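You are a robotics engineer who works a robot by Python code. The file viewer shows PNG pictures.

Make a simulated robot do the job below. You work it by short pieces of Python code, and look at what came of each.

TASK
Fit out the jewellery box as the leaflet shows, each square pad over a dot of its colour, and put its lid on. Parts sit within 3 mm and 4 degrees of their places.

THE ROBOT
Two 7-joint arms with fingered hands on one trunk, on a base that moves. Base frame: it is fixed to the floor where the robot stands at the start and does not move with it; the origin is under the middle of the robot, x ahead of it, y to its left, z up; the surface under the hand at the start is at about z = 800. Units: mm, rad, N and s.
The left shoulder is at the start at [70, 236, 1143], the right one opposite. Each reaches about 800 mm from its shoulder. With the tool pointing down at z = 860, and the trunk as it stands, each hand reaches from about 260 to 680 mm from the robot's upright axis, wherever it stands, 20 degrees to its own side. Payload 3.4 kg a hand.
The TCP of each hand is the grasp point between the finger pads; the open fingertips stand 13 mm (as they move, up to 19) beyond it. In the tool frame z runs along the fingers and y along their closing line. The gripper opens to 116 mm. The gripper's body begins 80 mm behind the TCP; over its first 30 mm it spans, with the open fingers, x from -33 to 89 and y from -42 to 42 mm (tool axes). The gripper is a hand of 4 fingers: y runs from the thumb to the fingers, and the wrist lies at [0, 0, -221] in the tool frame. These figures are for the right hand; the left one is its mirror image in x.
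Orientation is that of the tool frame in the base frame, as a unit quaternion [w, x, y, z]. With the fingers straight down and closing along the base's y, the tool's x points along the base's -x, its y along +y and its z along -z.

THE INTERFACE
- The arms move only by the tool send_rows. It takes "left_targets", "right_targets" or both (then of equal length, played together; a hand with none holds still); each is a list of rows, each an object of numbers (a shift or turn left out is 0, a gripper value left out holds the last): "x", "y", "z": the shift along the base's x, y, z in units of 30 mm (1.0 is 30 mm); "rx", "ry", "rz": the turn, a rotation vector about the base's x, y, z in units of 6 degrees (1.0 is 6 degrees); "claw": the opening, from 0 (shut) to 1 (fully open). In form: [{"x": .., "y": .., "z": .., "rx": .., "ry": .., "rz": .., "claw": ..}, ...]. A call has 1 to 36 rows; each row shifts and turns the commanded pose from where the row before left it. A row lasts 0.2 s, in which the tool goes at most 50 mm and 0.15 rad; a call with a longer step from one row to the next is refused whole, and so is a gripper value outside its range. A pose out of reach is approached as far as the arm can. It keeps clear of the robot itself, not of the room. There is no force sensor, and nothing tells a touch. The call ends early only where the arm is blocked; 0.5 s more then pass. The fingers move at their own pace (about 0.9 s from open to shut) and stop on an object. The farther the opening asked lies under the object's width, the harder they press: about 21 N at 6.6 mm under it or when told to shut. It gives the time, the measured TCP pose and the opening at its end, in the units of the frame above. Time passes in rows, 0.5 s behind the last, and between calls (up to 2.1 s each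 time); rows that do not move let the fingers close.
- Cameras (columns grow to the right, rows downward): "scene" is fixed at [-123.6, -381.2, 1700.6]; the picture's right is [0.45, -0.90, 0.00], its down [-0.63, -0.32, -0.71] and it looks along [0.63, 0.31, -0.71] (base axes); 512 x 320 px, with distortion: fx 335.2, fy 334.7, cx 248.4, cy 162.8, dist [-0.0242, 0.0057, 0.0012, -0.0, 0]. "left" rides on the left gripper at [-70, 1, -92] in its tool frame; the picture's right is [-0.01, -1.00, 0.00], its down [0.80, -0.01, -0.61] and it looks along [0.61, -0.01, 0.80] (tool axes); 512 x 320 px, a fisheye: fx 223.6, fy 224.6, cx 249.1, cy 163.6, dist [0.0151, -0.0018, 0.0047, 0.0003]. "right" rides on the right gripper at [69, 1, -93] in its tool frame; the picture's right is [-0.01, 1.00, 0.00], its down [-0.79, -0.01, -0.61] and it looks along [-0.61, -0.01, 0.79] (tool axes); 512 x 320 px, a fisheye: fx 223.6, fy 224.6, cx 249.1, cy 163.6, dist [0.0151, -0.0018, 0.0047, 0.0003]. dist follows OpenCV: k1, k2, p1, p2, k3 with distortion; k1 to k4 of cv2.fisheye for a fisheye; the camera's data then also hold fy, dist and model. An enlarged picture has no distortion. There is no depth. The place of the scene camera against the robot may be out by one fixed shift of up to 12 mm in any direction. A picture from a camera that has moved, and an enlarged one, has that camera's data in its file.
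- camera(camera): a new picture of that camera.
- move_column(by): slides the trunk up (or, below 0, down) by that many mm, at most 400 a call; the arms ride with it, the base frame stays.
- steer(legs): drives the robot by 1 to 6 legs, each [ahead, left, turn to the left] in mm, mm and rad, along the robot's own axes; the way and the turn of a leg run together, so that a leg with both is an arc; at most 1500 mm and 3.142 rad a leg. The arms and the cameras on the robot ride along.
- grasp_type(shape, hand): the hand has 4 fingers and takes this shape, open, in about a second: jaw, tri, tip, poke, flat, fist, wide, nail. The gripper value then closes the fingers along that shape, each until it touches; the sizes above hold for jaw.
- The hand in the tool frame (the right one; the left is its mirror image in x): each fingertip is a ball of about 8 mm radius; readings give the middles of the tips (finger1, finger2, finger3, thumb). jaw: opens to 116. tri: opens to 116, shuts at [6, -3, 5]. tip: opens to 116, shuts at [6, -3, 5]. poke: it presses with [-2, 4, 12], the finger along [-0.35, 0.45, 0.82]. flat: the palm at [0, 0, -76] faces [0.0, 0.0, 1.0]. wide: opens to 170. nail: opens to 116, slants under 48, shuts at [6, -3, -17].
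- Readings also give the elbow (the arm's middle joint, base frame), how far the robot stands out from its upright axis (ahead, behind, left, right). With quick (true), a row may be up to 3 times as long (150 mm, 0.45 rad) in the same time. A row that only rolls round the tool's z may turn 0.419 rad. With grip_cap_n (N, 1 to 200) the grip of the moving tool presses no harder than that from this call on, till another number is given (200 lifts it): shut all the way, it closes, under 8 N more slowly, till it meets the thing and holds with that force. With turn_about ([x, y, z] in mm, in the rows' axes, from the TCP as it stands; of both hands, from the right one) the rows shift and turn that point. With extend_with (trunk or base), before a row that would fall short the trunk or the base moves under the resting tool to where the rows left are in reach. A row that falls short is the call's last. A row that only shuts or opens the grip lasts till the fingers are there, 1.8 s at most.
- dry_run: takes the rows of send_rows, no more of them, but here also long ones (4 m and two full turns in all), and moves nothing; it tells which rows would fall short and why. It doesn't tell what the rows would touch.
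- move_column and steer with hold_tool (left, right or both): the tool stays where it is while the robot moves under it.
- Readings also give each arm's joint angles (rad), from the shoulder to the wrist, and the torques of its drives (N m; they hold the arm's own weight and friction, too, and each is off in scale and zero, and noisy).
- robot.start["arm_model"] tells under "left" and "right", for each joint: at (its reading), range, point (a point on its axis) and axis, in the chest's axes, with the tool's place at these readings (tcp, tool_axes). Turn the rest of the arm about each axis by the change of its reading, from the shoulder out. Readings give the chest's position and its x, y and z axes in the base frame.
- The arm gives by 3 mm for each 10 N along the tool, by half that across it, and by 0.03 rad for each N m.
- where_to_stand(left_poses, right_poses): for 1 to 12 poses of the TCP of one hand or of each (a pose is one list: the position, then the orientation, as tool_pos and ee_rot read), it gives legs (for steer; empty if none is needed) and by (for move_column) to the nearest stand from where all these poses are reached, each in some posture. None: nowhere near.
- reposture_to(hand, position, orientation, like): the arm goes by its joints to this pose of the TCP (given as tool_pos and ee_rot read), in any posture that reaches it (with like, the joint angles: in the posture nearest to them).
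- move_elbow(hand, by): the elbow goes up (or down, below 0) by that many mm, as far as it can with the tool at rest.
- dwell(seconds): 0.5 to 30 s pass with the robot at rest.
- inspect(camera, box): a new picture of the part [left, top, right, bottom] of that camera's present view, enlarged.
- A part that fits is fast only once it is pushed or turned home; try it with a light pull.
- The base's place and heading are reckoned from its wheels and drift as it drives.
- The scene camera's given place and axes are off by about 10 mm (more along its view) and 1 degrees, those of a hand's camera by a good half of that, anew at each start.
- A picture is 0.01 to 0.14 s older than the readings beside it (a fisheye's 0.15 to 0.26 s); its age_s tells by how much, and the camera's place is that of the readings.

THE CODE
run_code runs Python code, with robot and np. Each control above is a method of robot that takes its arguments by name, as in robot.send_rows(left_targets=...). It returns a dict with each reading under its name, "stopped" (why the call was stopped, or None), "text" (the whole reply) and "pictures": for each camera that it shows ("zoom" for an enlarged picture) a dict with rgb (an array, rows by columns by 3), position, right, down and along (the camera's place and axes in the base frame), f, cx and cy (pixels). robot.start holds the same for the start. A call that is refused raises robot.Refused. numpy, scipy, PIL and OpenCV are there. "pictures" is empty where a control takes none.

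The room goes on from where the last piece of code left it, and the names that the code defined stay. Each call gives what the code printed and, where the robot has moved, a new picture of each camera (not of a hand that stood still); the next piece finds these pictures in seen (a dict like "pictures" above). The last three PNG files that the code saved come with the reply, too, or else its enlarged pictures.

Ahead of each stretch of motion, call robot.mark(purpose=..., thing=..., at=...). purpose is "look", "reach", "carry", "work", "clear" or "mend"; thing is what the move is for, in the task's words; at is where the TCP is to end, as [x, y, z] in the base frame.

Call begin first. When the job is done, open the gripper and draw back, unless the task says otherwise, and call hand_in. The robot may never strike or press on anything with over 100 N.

Request:
begin()

```text
The code runs in /workdir/runs/start0.
clock: 0.0
left_tool_pos: [446.0, 189.4, 1119.3]
left_ee_rot: [-0.001, -0.001, 1.0, -0.001]
left_grip_width: 115.8
left_shape: jaw
left_fingertips: [[-19.2, 66.0, 5.9], [19.2, 66.1, 4.7], [19.5, -66.8, 4.7], [-18.4, -66.7, 5.2]]
left_joint angles: [1.824, 0.766, -1.269, 1.696, -1.309, 2.011, -0.552]
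left_joint torques: [10.2, -0.64, 5.68, -1.01, -0.01, -0.02, 0.01]
left_elbow: [275.6, 405.9, 1204.8]
right_tool_pos: [431.1, -197.1, 1152.2]
right_ee_rot: [0.0, 0.001, 1.0, 0.0]
right_grip_width: 115.8
right_shape: jaw
right_fingertips: [[19.2, 65.6, 5.5], [-19.3, 66.1, 4.4], [-18.2, -65.9, 5.0], [19.5, -66.4, 5.1]]
right_joint angles: [-0.379, 2.557, 0.737, 1.682, -0.681, 1.553, 2.239]
right_joint torques: [12.99, 2.15, 6.19, -3.59, 0.05, 0.02, 0.0]
right_elbow: [180.4, -369.3, 1355.5]
trunk travel left (down, up): [-650.0, 290.0]
robot x, y, heading: [1.3, 1.0, -0.0]
stands out: [542.0, 263.0, 478.0, 448.0]
chest position: [4.1, -0.2, 1141.7]
chest axes: [[1.0, 0.0, -0.0026], [0.0, 1.0, -0.0001], [0.0026, 0.0001, 1.0]]
at 0 s; pictures: scene, right, left
```

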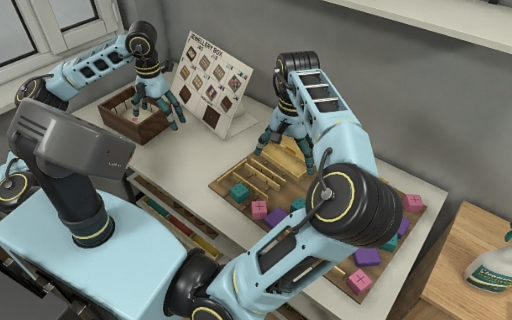

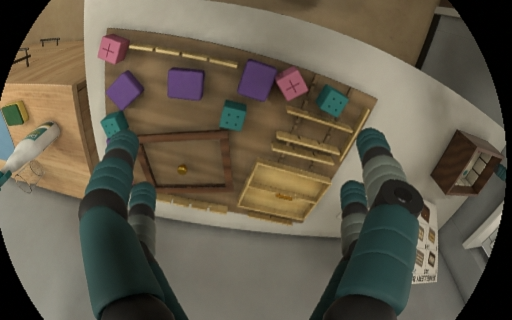

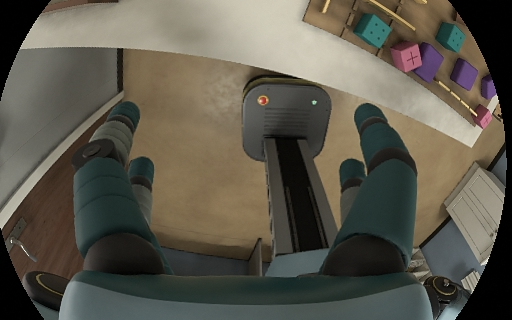

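```python
import pickle
from PIL import Image
print(robot.start.keys())
for k,v in robot.start['pictures'].items():
    print(k,{a:(b if a!='rgb' else b.shape) for a,b in v.items()})
r=robot.inspect(camera='scene',box=[165,25,265,145])
print(r['text'])
print({a:(b if a!='rgb' else b.shape) for a,b in r['pictures']['zoom'].items()})
Image.fromarray(r['pictures']['zoom']['rgb']).save('a.png')
r=robot.inspect(camera='scene',box=[90,70,190,150])
Image.fromarray(r['pictures']['zoom']['rgb']).save('b.png')
r=robot.inspect(camera='right',box=[90,20,390,230])
Image.fromarray(r['pictures']['zoom']['rgb']).save('c.png')
```

```text
dict_keys(['stopped', 'text', 'clock', 'left_tool_pos', 'left_ee_rot', 'left_grip_width', 'left_shape', 'left_fingertips', 'left_joint angles', 'left_joint torques', 'left_elbow', 'right_tool_pos', 'right_ee_rot', 'right_grip_width', 'right_shape', 'right_fingertips', 'right_joint angles', 'right_joint torques', 'right_elbow', 'trunk travel left (down, up)', 'robot x, y, heading', 'stands out', 'chest position', 'chest axes', 'pictures', 'arm_model'])
scene {'position': array([-123.6, -381.2, 1700.6]), 'right': array([ 0.446, -0.895,  0.   ]), 'down': array([-0.6342, -0.3161, -0.7056]), 'along': array([ 0.6316,  0.3147, -0.7086]), 'f': 335.2, 'cx': 248.4, 'cy': 162.8, 'fy': 334.7, 'dist': array([-0.0242,  0.0057,  0.0012, -0.    ,  0.    ]), 'model': 'radial', 'age_s': 0.114, 'rgb': (320, 512, 3)}
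right {'position': array([ 362.8, -195.7, 1244.7]), 'right': array([ 1.210e-02,  9.999e-01, -2.000e-04]), 'down': array([ 0.7951, -0.0095,  0.6065]), 'along': array([ 0.6065, -0.0075, -0.7951]), 'f': 223.6, 'cx': 249.1, 'cy': 163.6, 'fy': 224.6, 'dist': array([ 0.0151, -0.0018,  0.0047,  0.0003]), 'model': 'fisheye', 'age_s': 0.197, 'rgb': (320, 512, 3)}
left {'position': array([ 516.7,  190.8, 1210.9]), 'right': array([ 1.050e-02, -9.999e-01,  4.000e-04]), 'down': array([-0.7947, -0.0081,  0.6069]), 'along': array([-0.6069, -0.0067, -0.7947]), 'f': 223.6, 'cx': 249.1, 'cy': 163.6, 'fy': 224.6, 'dist': array([ 0.0151, -0.0018,  0.0047,  0.0003]), 'model': 'fisheye', 'age_s': 0.168, 'rgb': (320, 512, 3)}
2.64 times; it has an f, cx and cy of its own
{'position': array([-123.6, -381.2, 1700.6]), 'right': array([ 0.446, -0.895,  0.   ]), 'down': array([-0.6342, -0.3161, -0.7056]), 'along': array([ 0.6316,  0.3147, -0.7086]), 'f': 885.7, 'cx': 344.8, 'cy': 367.1, 'age_s': 0.114, 'rgb': (320, 512, 3)}
at 0 s; pictures: a.png, b.png, c.png
```

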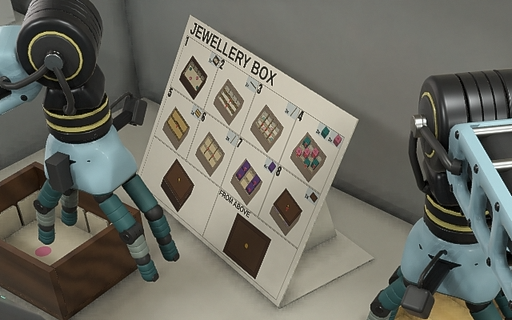

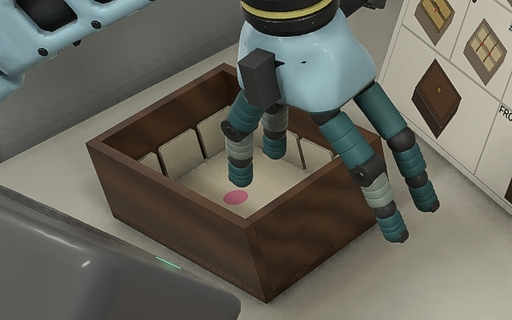

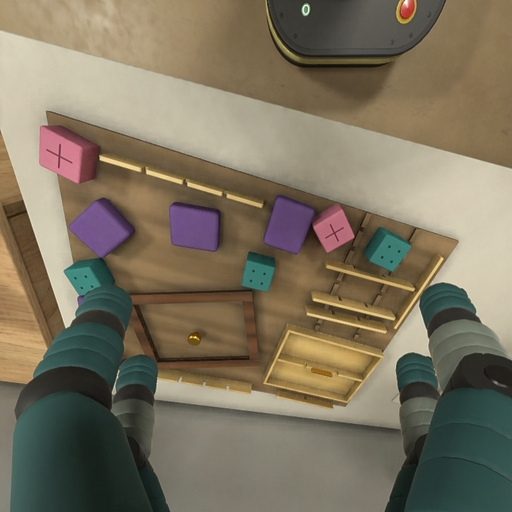

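```python
def zoom(cam,box,name=None,scale=1):
    r=robot.inspect(camera=cam,box=[int(b) for b in box])
    p=r['pictures']['zoom']
    if name:
        im=Image.fromarray(p['rgb'])
        if scale!=1: im=im.resize((int(im.width*scale),int(im.height*scale)),Image.LANCZOS)
        im.save(name)
    return p
zoom('scene',[175,35,225,85],'a.png',2.5)
zoom('scene',[205,55,255,105],'b.png',2.5)
zoom('scene',[170,70,250,140],'c.png',2.5)
```

```text
at 0 s; pictures: a.png, b.png, c.png
```

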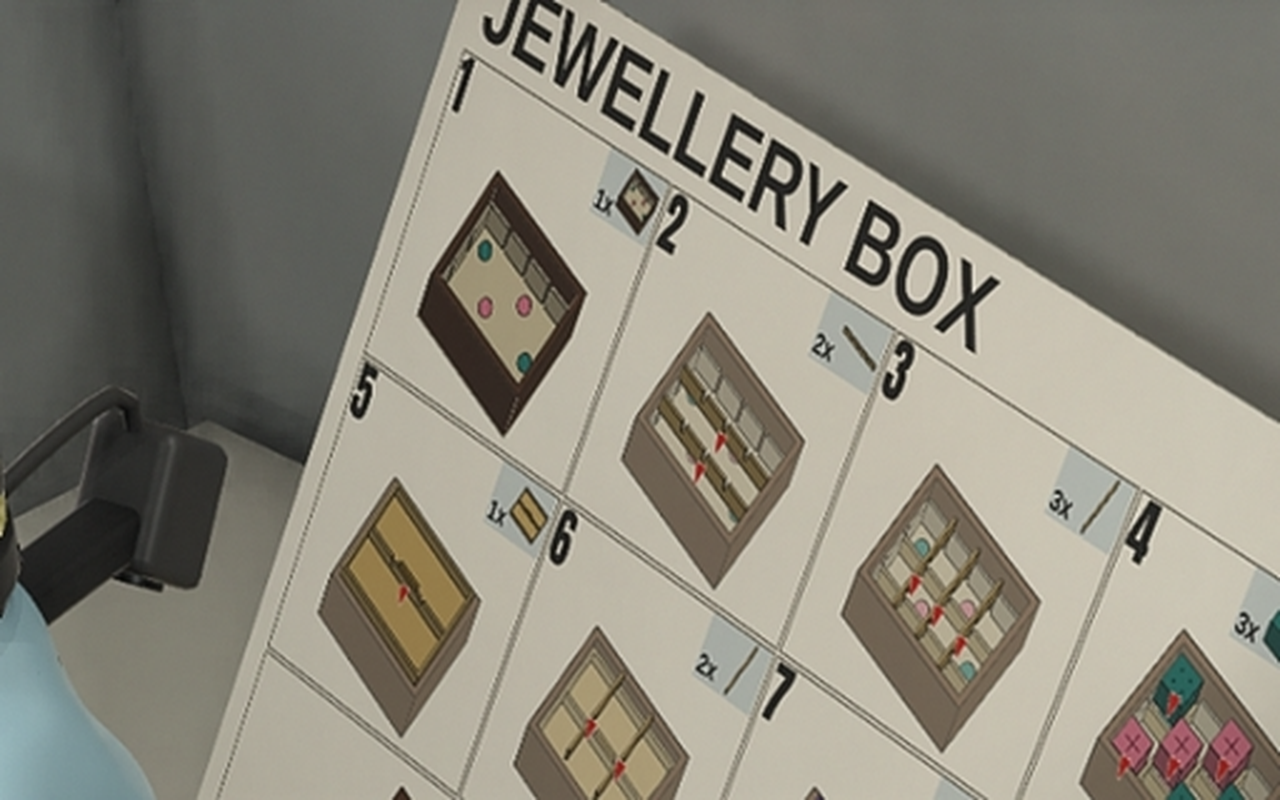

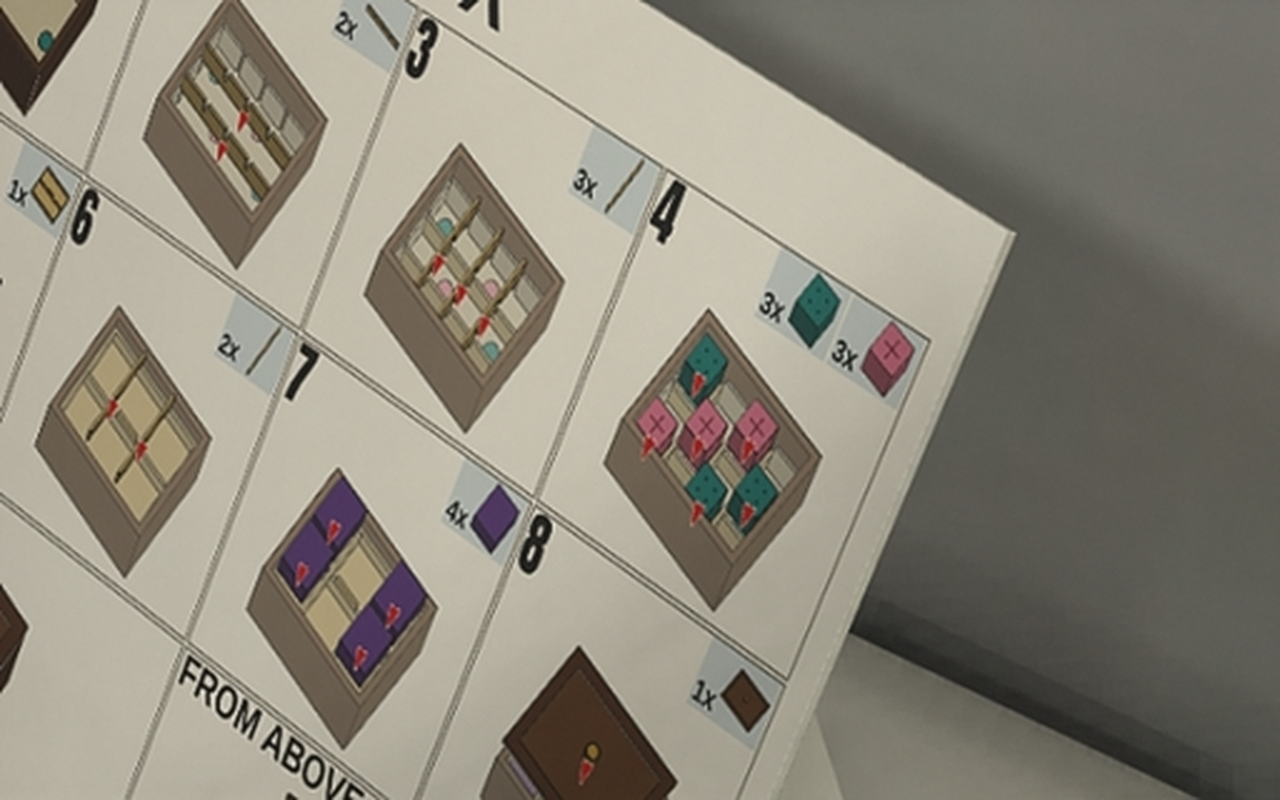

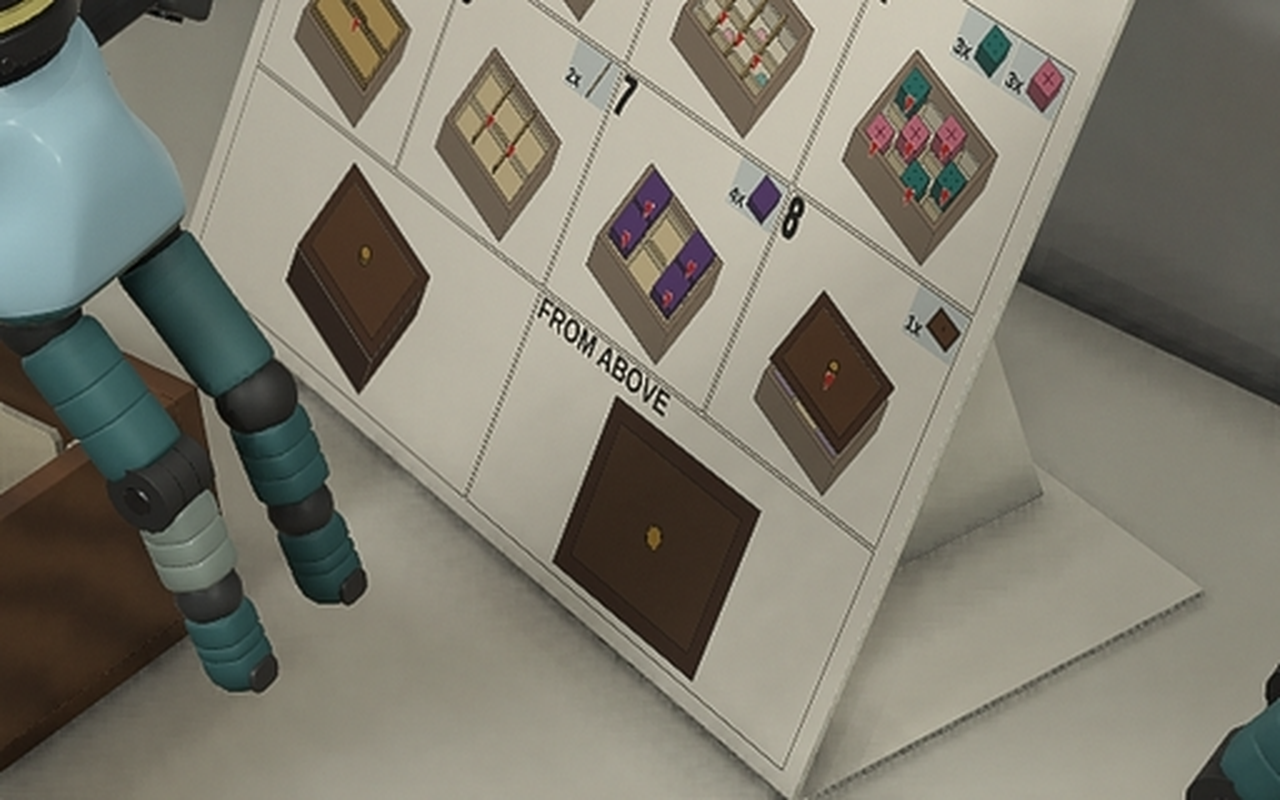

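```python
zoom('right',[250,70,390,180],'a.png',2)
zoom('right',[220,140,350,235],'b.png',2)
zoom('right',[90,25,270,130],'c.png',2)
```

```text
at 0 s; pictures: a.png, b.png, c.png
```

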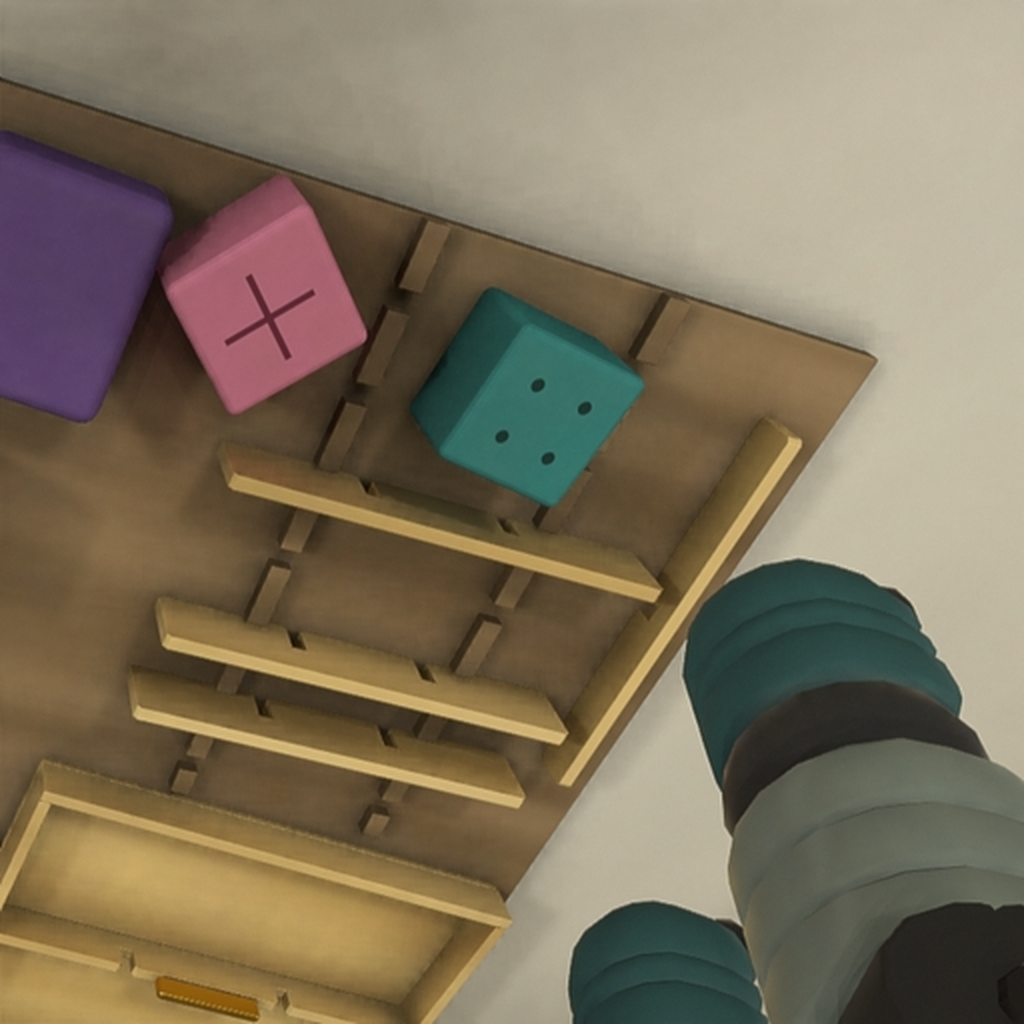

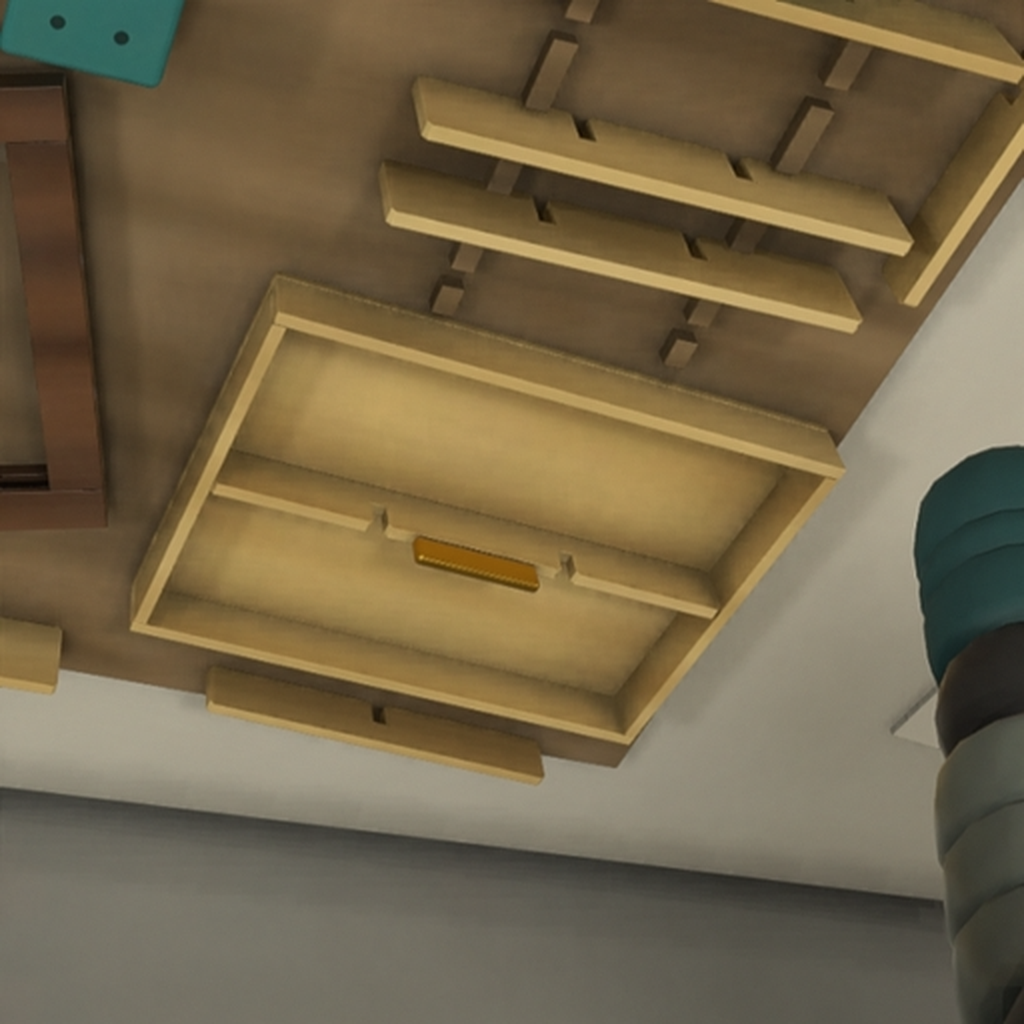

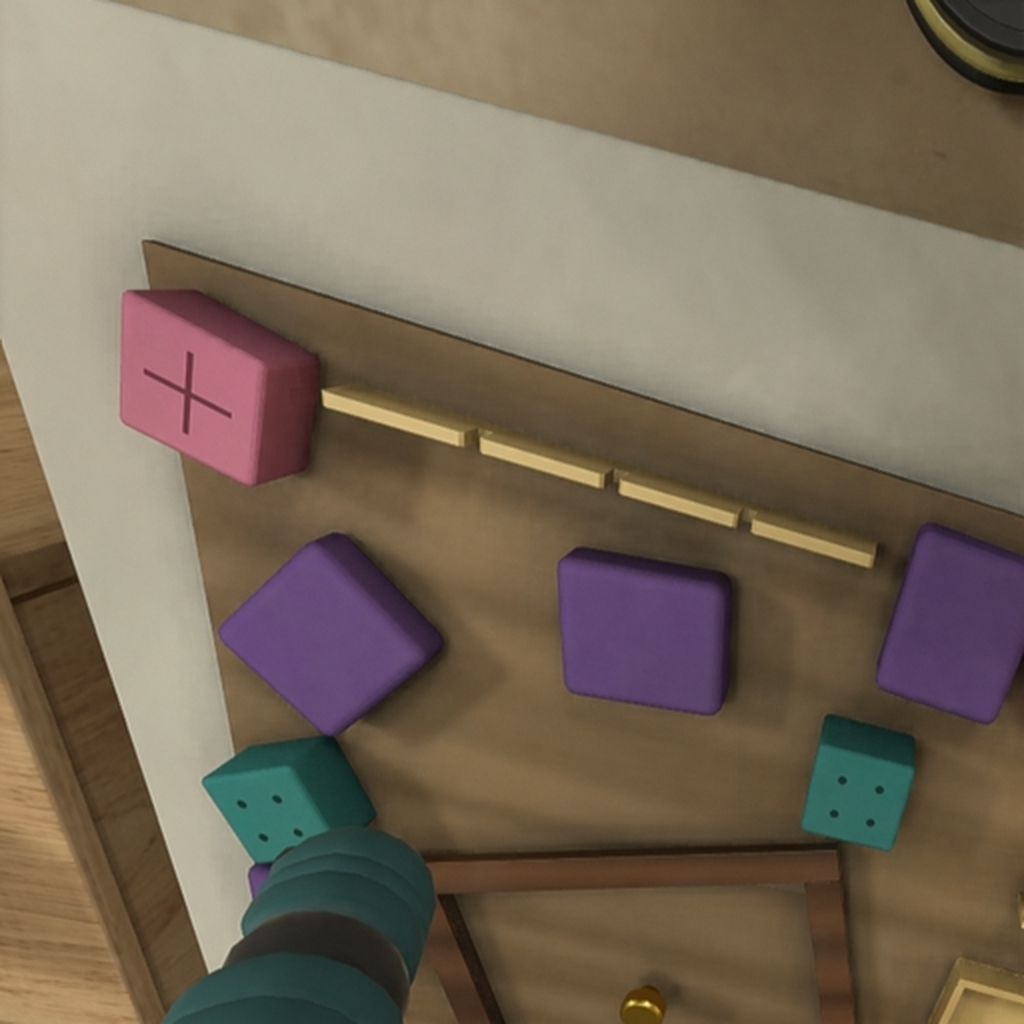

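```python
zoom('right',[90,110,250,220],'a.png',2)
zoom('scene',[200,125,320,235],'b.png',2)
zoom('right',[420,115,510,205],'c.png',2)
```

```text
at 0 s; pictures: a.png, b.png, c.png
```

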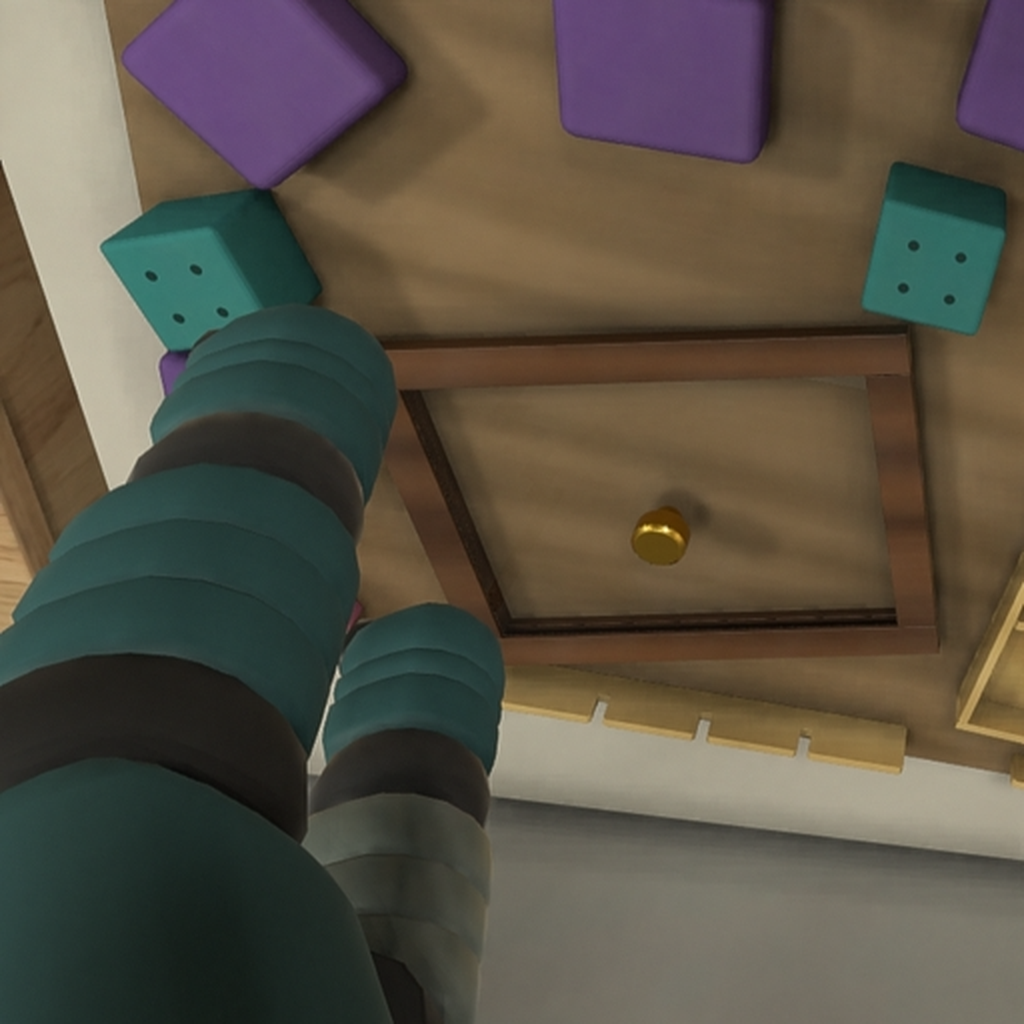

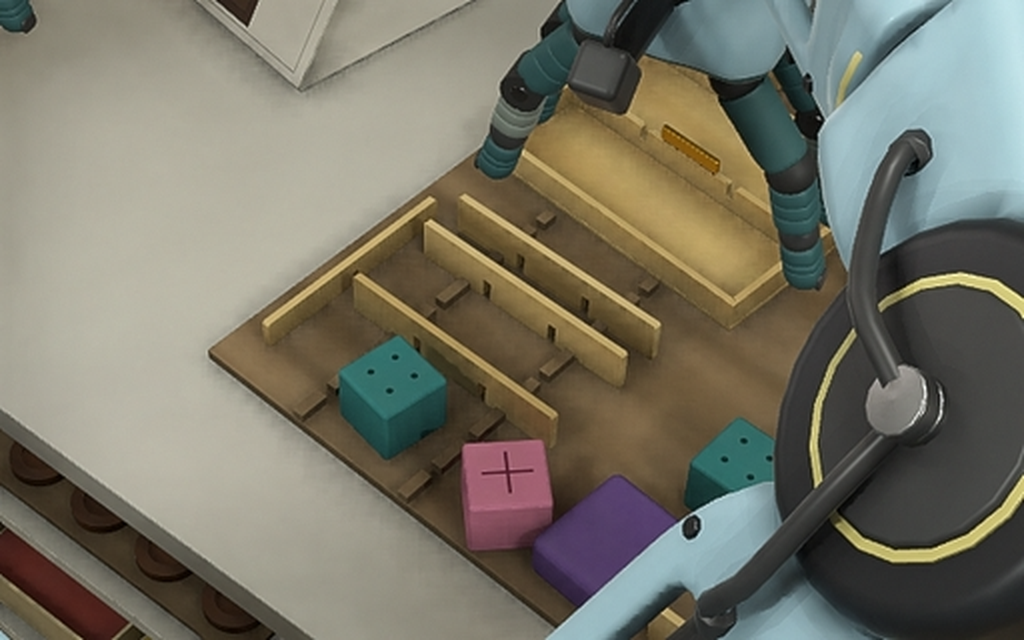

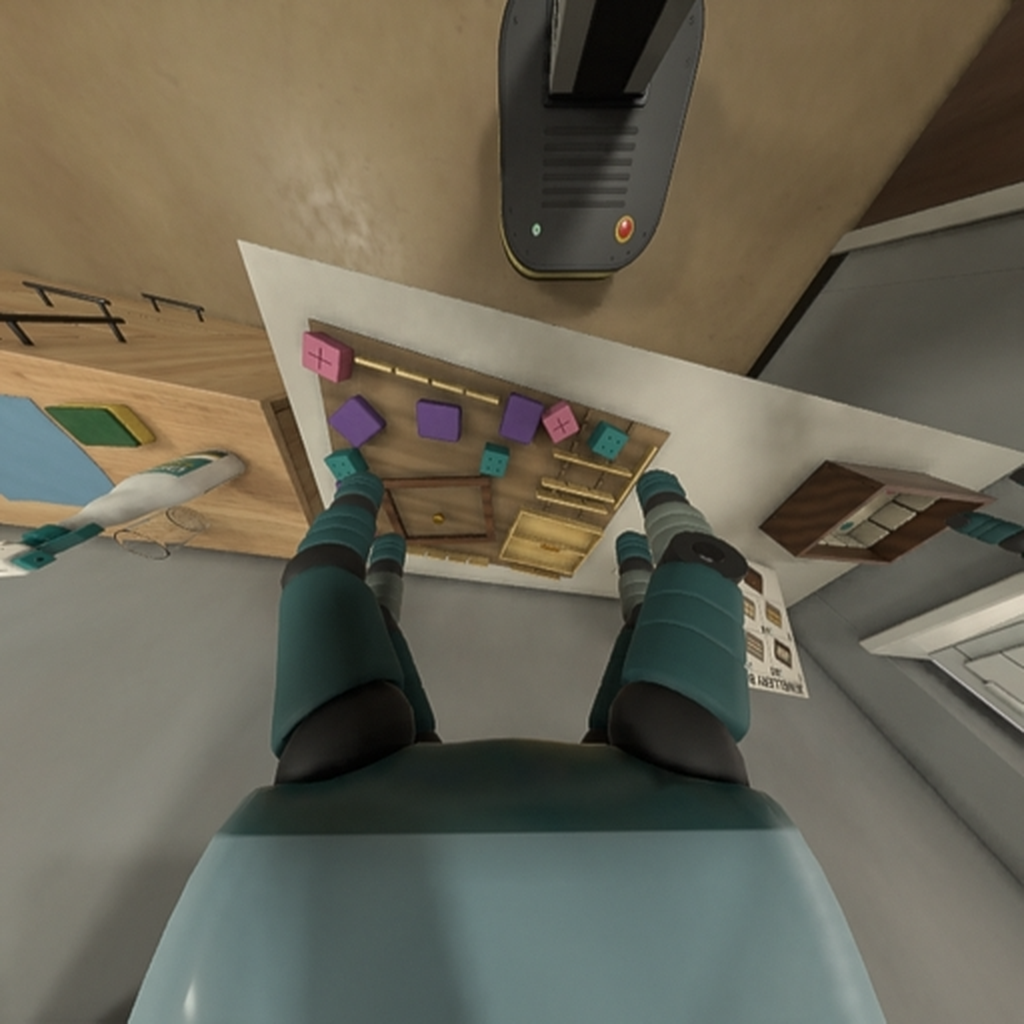

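```python
import cv2, numpy as np
from scipy.spatial.transform import Rotation as Rot
np.set_printoptions(precision=2,suppress=True,linewidth=160)
def camR(p): 
    M=np.array([p['right'],p['down'],p['along']]).T
    u,s,vt=np.linalg.svd(M); return u@vt
def proj(p,X):
    X=np.atleast_2d(np.array(X,float)); c=(X-p['position'])@camR(p)
    fy=p.get('fy',p['f']); m=p.get('model',None)
    if m=='fisheye':
        r=np.hypot(c[:,0],c[:,1]); th=np.arctan2(r,c[:,2]); k=p['dist']
        td=th*(1+k[0]*th**2+k[1]*th**4+k[2]*th**6+k[3]*th**8); s=td/np.maximum(r,1e-9)
        x=c[:,0]*s;y=c[:,1]*s
    else:
        x=c[:,0]/c[:,2];y=c[:,1]/c[:,2]
        if m=='radial':
            k=p['dist'];r2=x*x+y*y;d=1+k[0]*r2+k[1]*r2**2+k[4]*r2**3
            x,y=x*d+2*k[2]*x*y+k[3]*(r2+2*x*x),y*d+k[2]*(r2+2*y*y)+2*k[3]*x*y
    return np.stack([p['f']*x+p['cx'],fy*y+p['cy']],1)
def raycam(p,uv):
    uv=np.atleast_2d(np.array(uv,float)); fy=p.get('fy',p['f']); m=p.get('model',None)
    K=np.array([[p['f'],0,p['cx']],[0,fy,p['cy']],[0,0,1]])
    if m=='fisheye': xy=cv2.fisheye.undistortPoints(uv[None],K,np.array(p['dist']))[0]
    elif m=='radial': xy=cv2.undistortPoints(uv[:,None],K,np.array(p['dist']))[:,0]
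    else: xy=(uv-[p['cx'],p['cy']])/[p['f'],fy]
    d=np.c_[xy,np.ones(len(xy))]; return d/np.linalg.norm(d,axis=1)[:,None]
def ray(p,uv): return raycam(p,uv)@camR(p).T
def onz(p,uv,z):
    d=ray(p,uv); t=(z-p['position'][2])/d[:,2]; return p['position']+d*t[:,None]
def tri(obs):
    A=np.zeros((3,3));b=np.zeros(3)
    for p,uv in obs:
        d=ray(p,uv)[0];M=np.eye(3)-np.outer(d,d);A+=M;b+=M@p['position']
    X=np.linalg.solve(A,b)
    return X,[float(np.linalg.norm(np.cross(X-p['position'],ray(p,uv)[0]))) for p,uv in obs]
def topview(p,x0,x1,y0,y1,z,s=1.0,grid=50):
    # picture: up=+x, left=+y
    H=int((x1-x0)*s);W=int((y1-y0)*s)
    yy,xx=np.meshgrid(y1-(np.arange(W)+.5)/s,x1-(np.arange(H)+.5)/s)
    X=np.stack([xx.ravel(),yy.ravel(),np.full(xx.size,z)],1)
    uv=proj(p,X).astype(np.float32).reshape(H,W,2)
    im=cv2.remap(p['rgb'],uv[...,0],uv[...,1],cv2.INTER_CUBIC)
    if grid:
        ov=im.copy()
        for x in np.arange(np.ceil(x0/grid)*grid,x1,grid):
            r=int((x1-x)*s);cv2.line(ov,(0,r),(W,r),(255,255,255),1);cv2.putText(im,str(int(x)),(2,r-2),0,0.4,(255,0,0),1);cv2.putText(ov,str(int(x)),(2,r-2),0,0.4,(255,0,0),1)
        for y in np.arange(np.ceil(y0/grid)*grid,y1,grid):
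            c=int((y1-y)*s);cv2.line(ov,(c,0),(c,H),(255,255,255),1);cv2.putText(im,str(int(y)),(c+2,12),0,0.4,(255,0,0),1);cv2.putText(ov,str(int(y)),(c+2,12),0,0.4,(255,0,0),1)
        im=cv2.addWeighted(im,0.7,ov,0.3,0)
    return im
def save(im,n): Image.fromarray(im).save(n)
P0=robot.start['pictures']
save(topview(P0['scene'],100,950,-800,800,800,0.9,100),'a.png')
save(topview(P0['right'],100,950,-800,800,800,0.9,100),'b.png')
save(topview(P0['left'],100,950,-800,800,800,0.9,100),'c.png')
print(robot.start['arm_model'])
```

```text
{'left': {'at': [1.82369, 0.76585, -1.26955, 1.69681, -1.30847, 2.01062, -0.55135], 'range': [[-1.15192, 2.96706], [-0.40143, 2.56563], [-2.56563, 2.56563], [0.03491, 2.51327], [-2.86234, 2.86234], [-2.00713, 2.00713], [-3.00197, 3.00197]], 'point': [[67.0, 169.1, 0.3], [67.0, 236.0, 0.3], [124.3, 292.9, 15.2], [274.0, 405.9, 63.2], [341.8, 348.3, 111.5], [439.5, 189.4, 199.8], [439.7, 189.4, 144.8]], 'axis': [[0.0, -1.0, -0.0001], [-0.2528, -0.0001, 0.9675], [-0.6974, -0.6932, -0.1822], [0.4404, -0.2138, -0.872], [-0.4733, 0.77, -0.4278], [0.851, 0.5251, 0.0036], [-0.0042, 0.0, 1.0]], 'slides': [False, False, False, False, False, False, False], 'tcp': [440.4, 189.4, -21.6], 'tool_axes': [[-1.0, -0.0014, -0.0042], [-0.0014, 1.0, 0.0], [0.0042, 0.0, -1.0]]}, 'right': {'at': [-0.37891, 2.55656, 0.73635, 1.68162, -0.68103, 1.55247, 2.23838], 'range': [[-1.15192, 2.96706], [-0.40143, 2.56563], [-2.56563, 2.56563], [0.03491, 2.51327], [-2.86234, 2.86234], [-2.00713, 2.00713], [-3.00197, 3.00197]], 'point': [[67.0, -169.3, 0.3], [67.0, -236.2, 0.2], [92.2, -281.5, 63.9], [174.5, -371.1, 214.4], [262.2, -325.1, 235.4], [424.5, -197.7, 232.6], [424.8, -197.6, 177.6]], 'axis': [[0.0, -1.0, -0.0001], [-0.93, 0.0, 0.3675], [0.3064, -0.5522, 0.7754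], [-0.4743, 0.6177, 0.6273], [0.7864, 0.6176, -0.0136], [-0.6177, 0.7864, -0.0029], [0.0055, 0.0006, -1.0]], 'slides': [False, False, False, False, False, False, False], 'tcp': [425.7, -197.5, 11.2], 'tool_axes': [[-1.0, 0.0018, -0.0055], [0.0018, 1.0, 0.0007], [0.0055, 0.0006, -1.0]]}}
at 0 s; pictures: a.png, b.png, c.png
```

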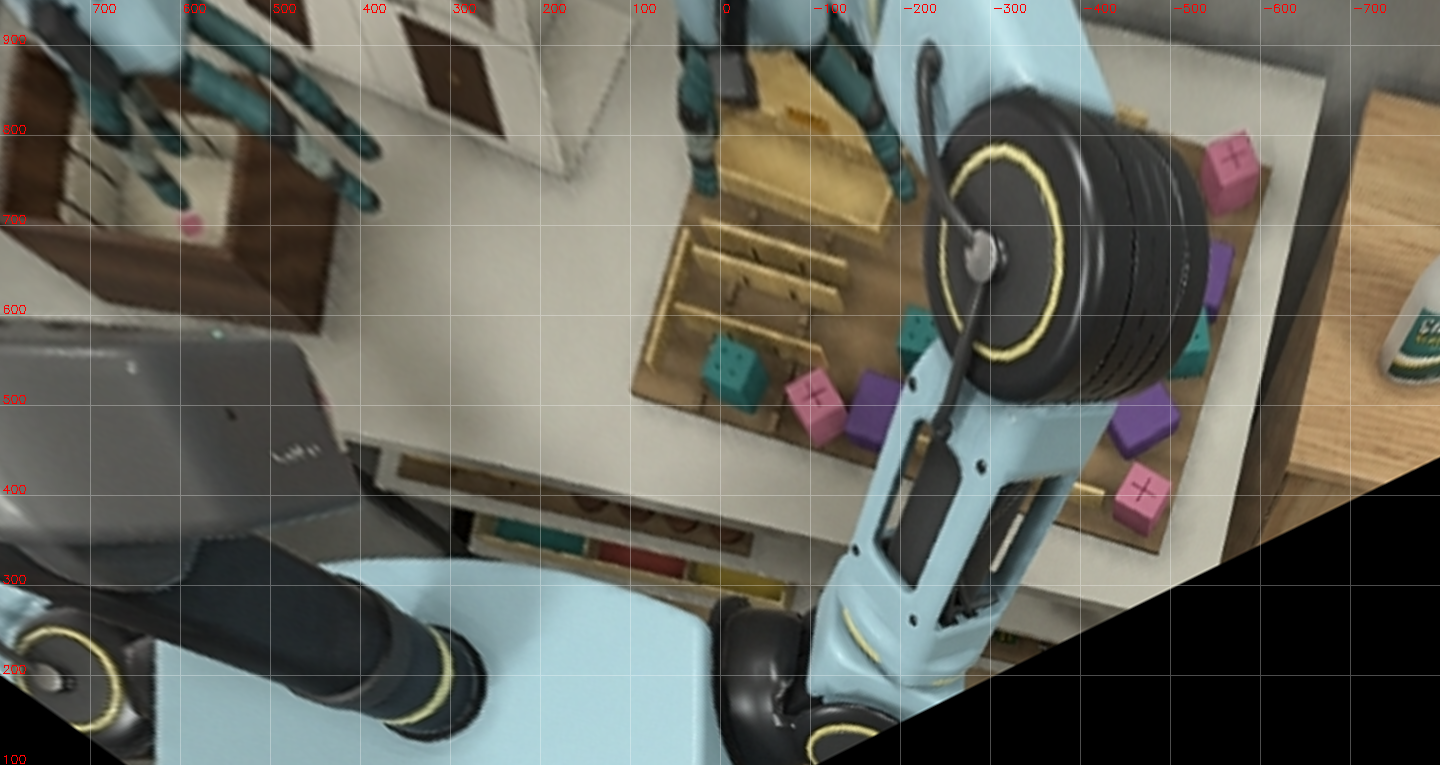

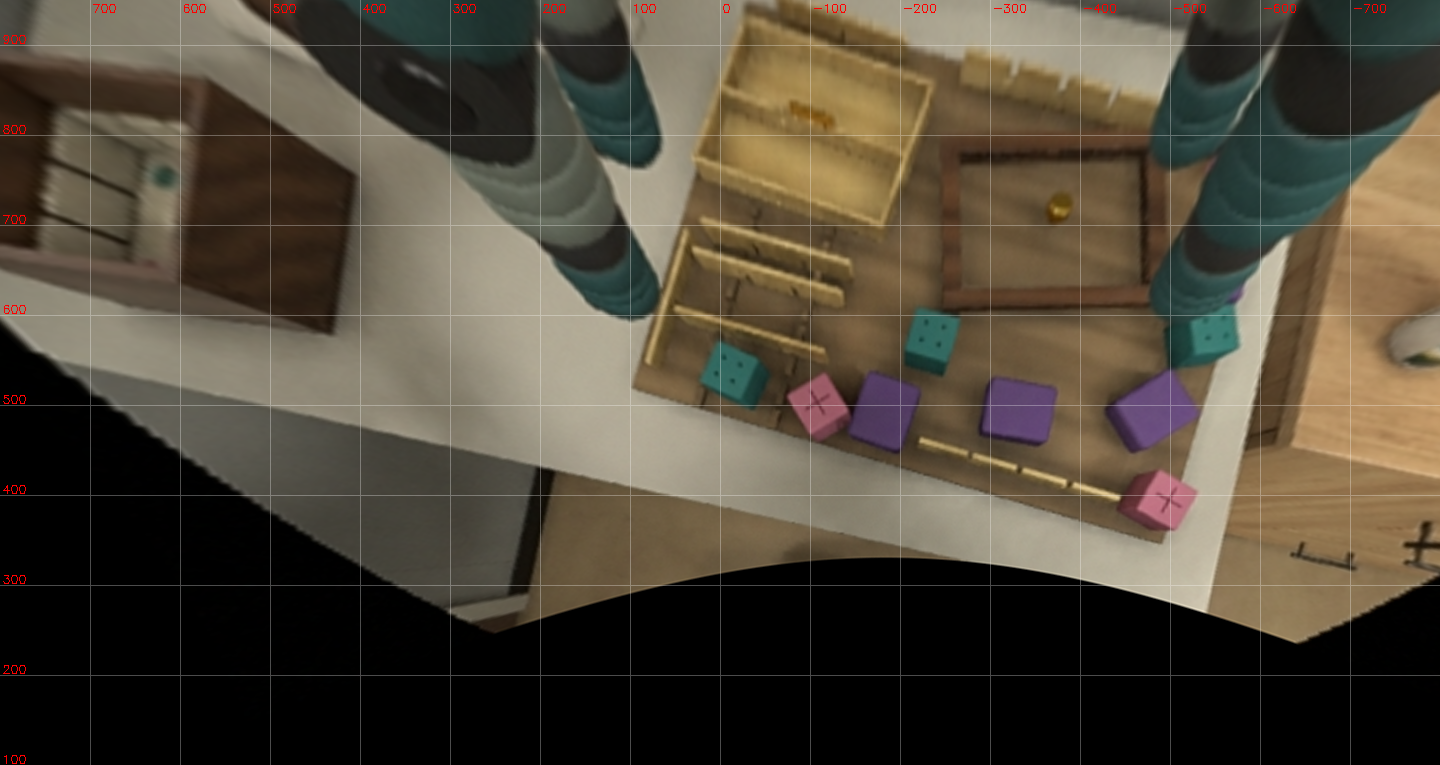

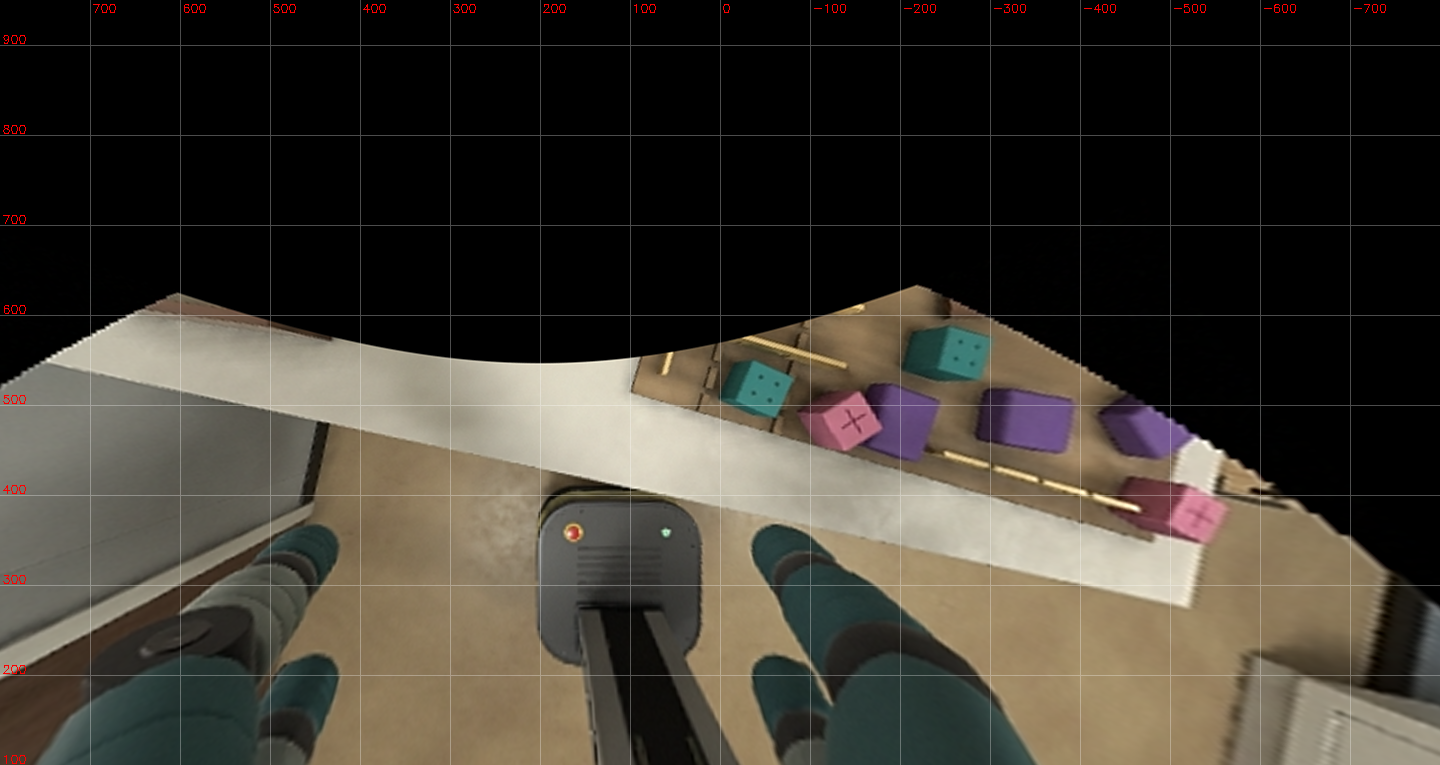

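```python
pb=zoom('scene',[92,85,178,145],'a.png',2.5)
ps=zoom('scene',[120,160,250,270],'b.png',2)
pl=zoom('left',[200,40,380,260],'c.png',2)
print(pb['f'],ps['f'],pl['f'])
```

```text
1766.4 969.2 420.6
at 0 s; pictures: a.png, b.png, c.png
```

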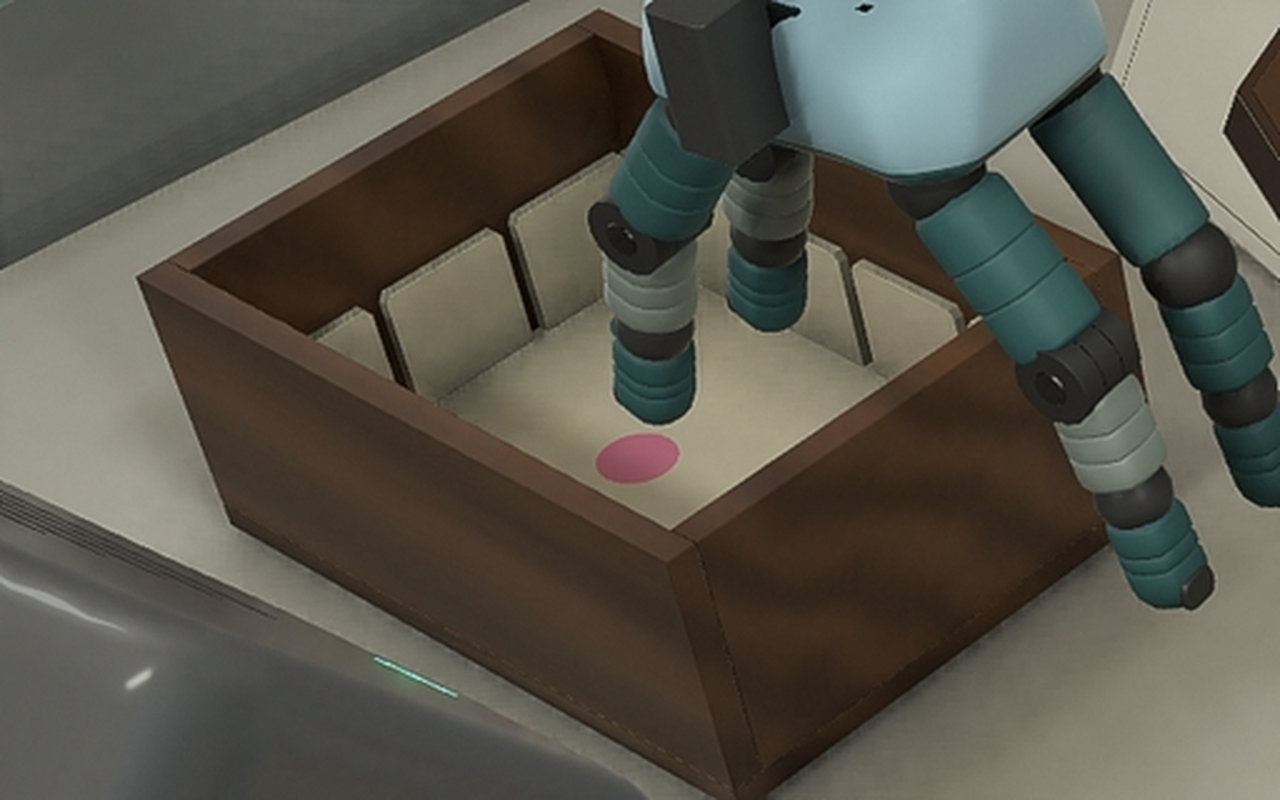

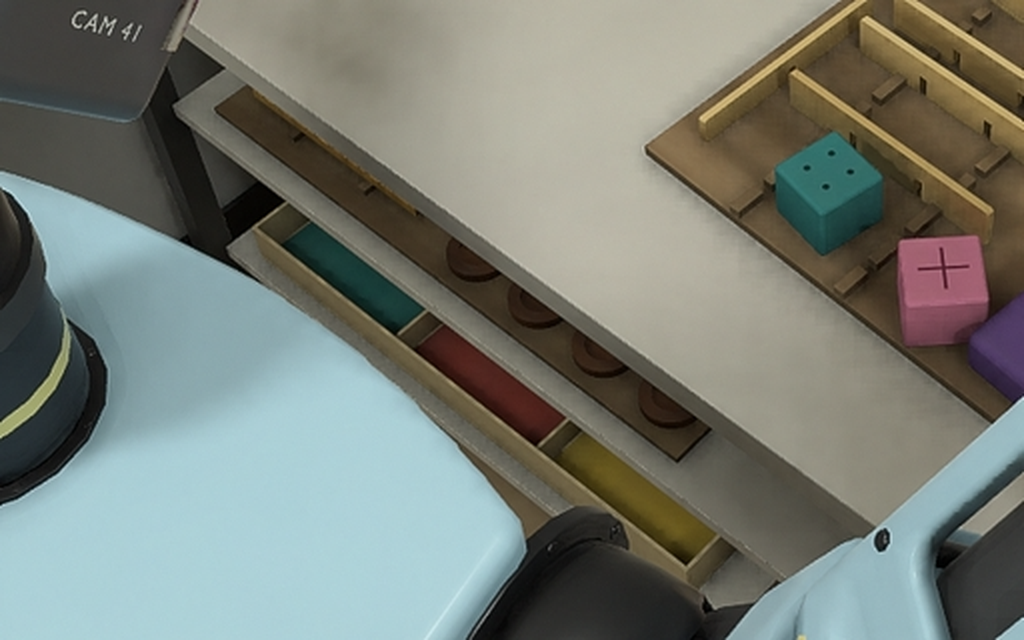

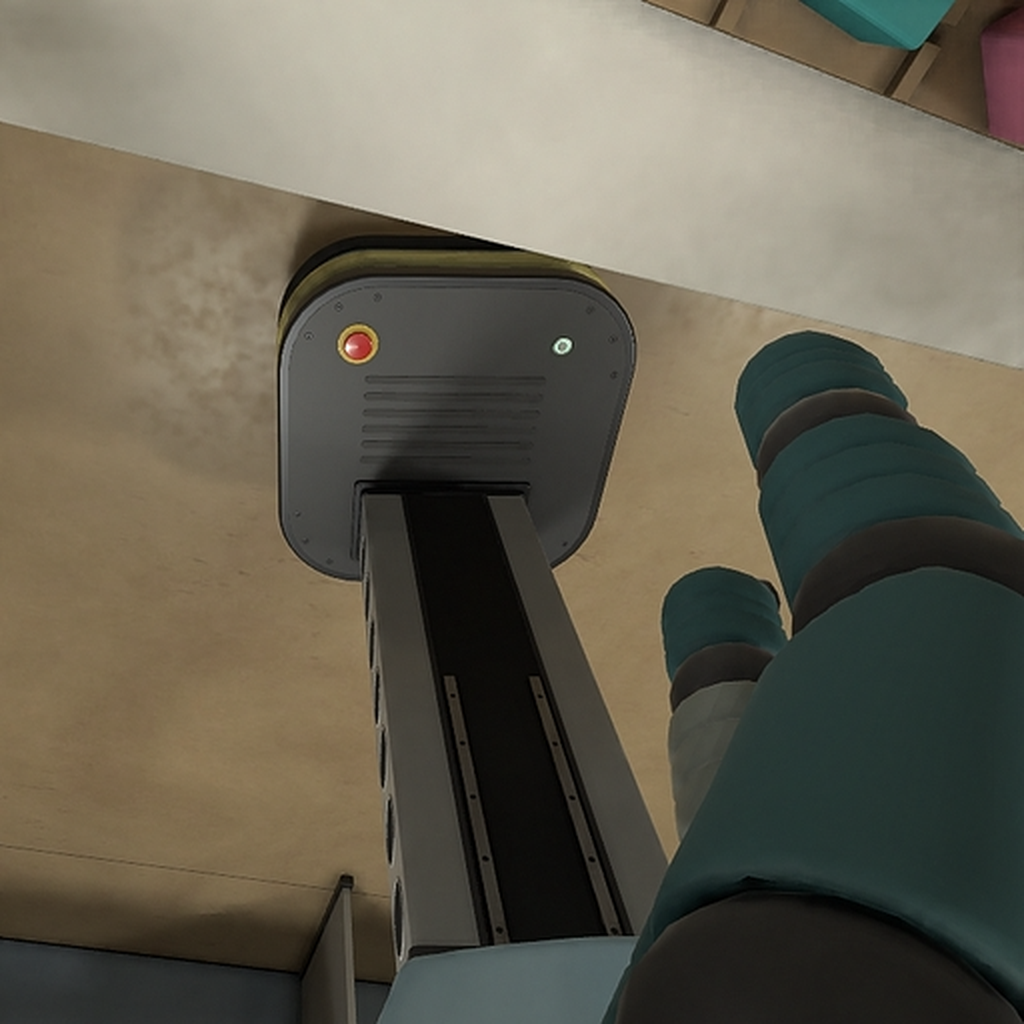

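```python
for z in (150,200,250,300):
    print(z,onz(pl,np.array([[285,400],[633,370],[450,277],[400,495],[490,495],[358,345],[562,346]])/2,z).round(0).tolist())
# box
B=onz(pb,np.array([[232,522],[740,803]])/2.5,800);print(B)
for z in (890,900,905,910,920):
    T=onz(pb,np.array([[137,277],[668,562],[1120,255],[600,9]])/2.5,z);print(z,T.round(0).tolist(),np.linalg.norm(np.diff(np.r_[T,T[:1]],axis=0),axis=1))
th=np.radians(-12.1);U=np.array([np.cos(th),np.sin(th),0]);V=np.array([-np.sin(th),np.cos(th),0])
E=onz(ps,np.array([[188,26],[870,525]])/2,800);print(E,E@U)
E=onz(pl,np.array([[0,121],[1023,368]])/2,800);print(E,E@U, np.degrees(np.arctan2(*(E[0]-E[1])[:2])))
for z in (300,400,500,600,700):
    a=onz(ps,np.array([[174,105],[227,248],[220,255]])/2,z);print(z,a@U,a@V)
```

```text
150 [[26.0, 210.0, 150.0], [74.0, -251.0, 150.0], [192.0, 5.0, 150.0], [-122.0, 42.0, 150.0], [-120.0, -90.0, 150.0], [104.0, 115.0, 150.0], [105.0, -151.0, 150.0]]
200 [[49.0, 209.0, 200.0], [94.0, -231.0, 200.0], [207.0, 14.0, 200.0], [-92.0, 49.0, 200.0], [-90.0, -77.0, 200.0], [123.0, 118.0, 200.0], [125.0, -135.0, 200.0]]
250 [[72.0, 208.0, 250.0], [115.0, -210.0, 250.0], [223.0, 23.0, 250.0], [-62.0, 56.0, 250.0], [-60.0, -63.0, 250.0], [143.0, 122.0, 250.0], [144.0, -119.0, 250.0]]
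300 [[95.0, 207.0, 300.0], [136.0, -189.0, 300.0], [238.0, 31.0, 300.0], [-32.0, 63.0, 300.0], [-30.0, -50.0, 300.0], [162.0, 126.0, 300.0], [164.0, -103.0, 300.0]]
[[612.77 680.07 800.  ]
 [578.23 444.06 800.  ]]
890 [[619.0, 688.0, 890.0], [582.0, 448.0, 890.0], [765.0, 421.0, 890.0], [804.0, 661.0, 890.0]] [243.72 185.78 243.97 187.2 ]
900 [[609.0, 675.0, 900.0], [573.0, 437.0, 900.0], [754.0, 411.0, 900.0], [792.0, 649.0, 900.0]] [240.71 183.49 240.96 184.89]
905 [[605.0, 669.0, 905.0], [568.0, 432.0, 905.0], [749.0, 406.0, 905.0], [787.0, 642.0, 905.0]] [239.21 182.35 239.46 183.73]
910 [[600.0, 662.0, 910.0], [564.0, 427.0, 910.0], [743.0, 401.0, 910.0], [781.0, 636.0, 910.0]] [237.7  181.2  237.95 182.58]
920 [[591.0, 649.0, 920.0], [555.0, 417.0, 920.0], [732.0, 391.0, 920.0], [770.0, 623.0, 920.0]] [234.7  178.91 234.94 180.27]
[[ 469.73  419.04  800.  ]
 [ 342.76 -142.91  800.  ]] [371.45 365.1 ]
[[ 454.94  320.89  800.  ]
 [ 348.22 -180.21  800.  ]] [377.56 378.26] 12.022602439540528
300 [524.33 445.17 436.12] [933.53 750.73 749.2 ]
400 [483.97 410.46 402.06] [838.41 668.66 667.25]
500 [443.61 375.75 368.  ] [743.3 586.6 585.3]
600 [403.25 341.04 333.94] [648.19 504.54 503.34]
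700 [362.89 306.34 299.88] [553.07 422.48 421.39]
at 0 s; pictures: none, as the robot has not moved
```

```python
import time
p1=zoom('scene',[110,160,190,240],'a.png',2)
p2=zoom('scene',[170,220,400,320],'b.png',2.5)
p3=zoom('scene',[0,0,200,160],'c.png',2.5)
```

```text
at 0 s; pictures: a.png, b.png, c.png
```

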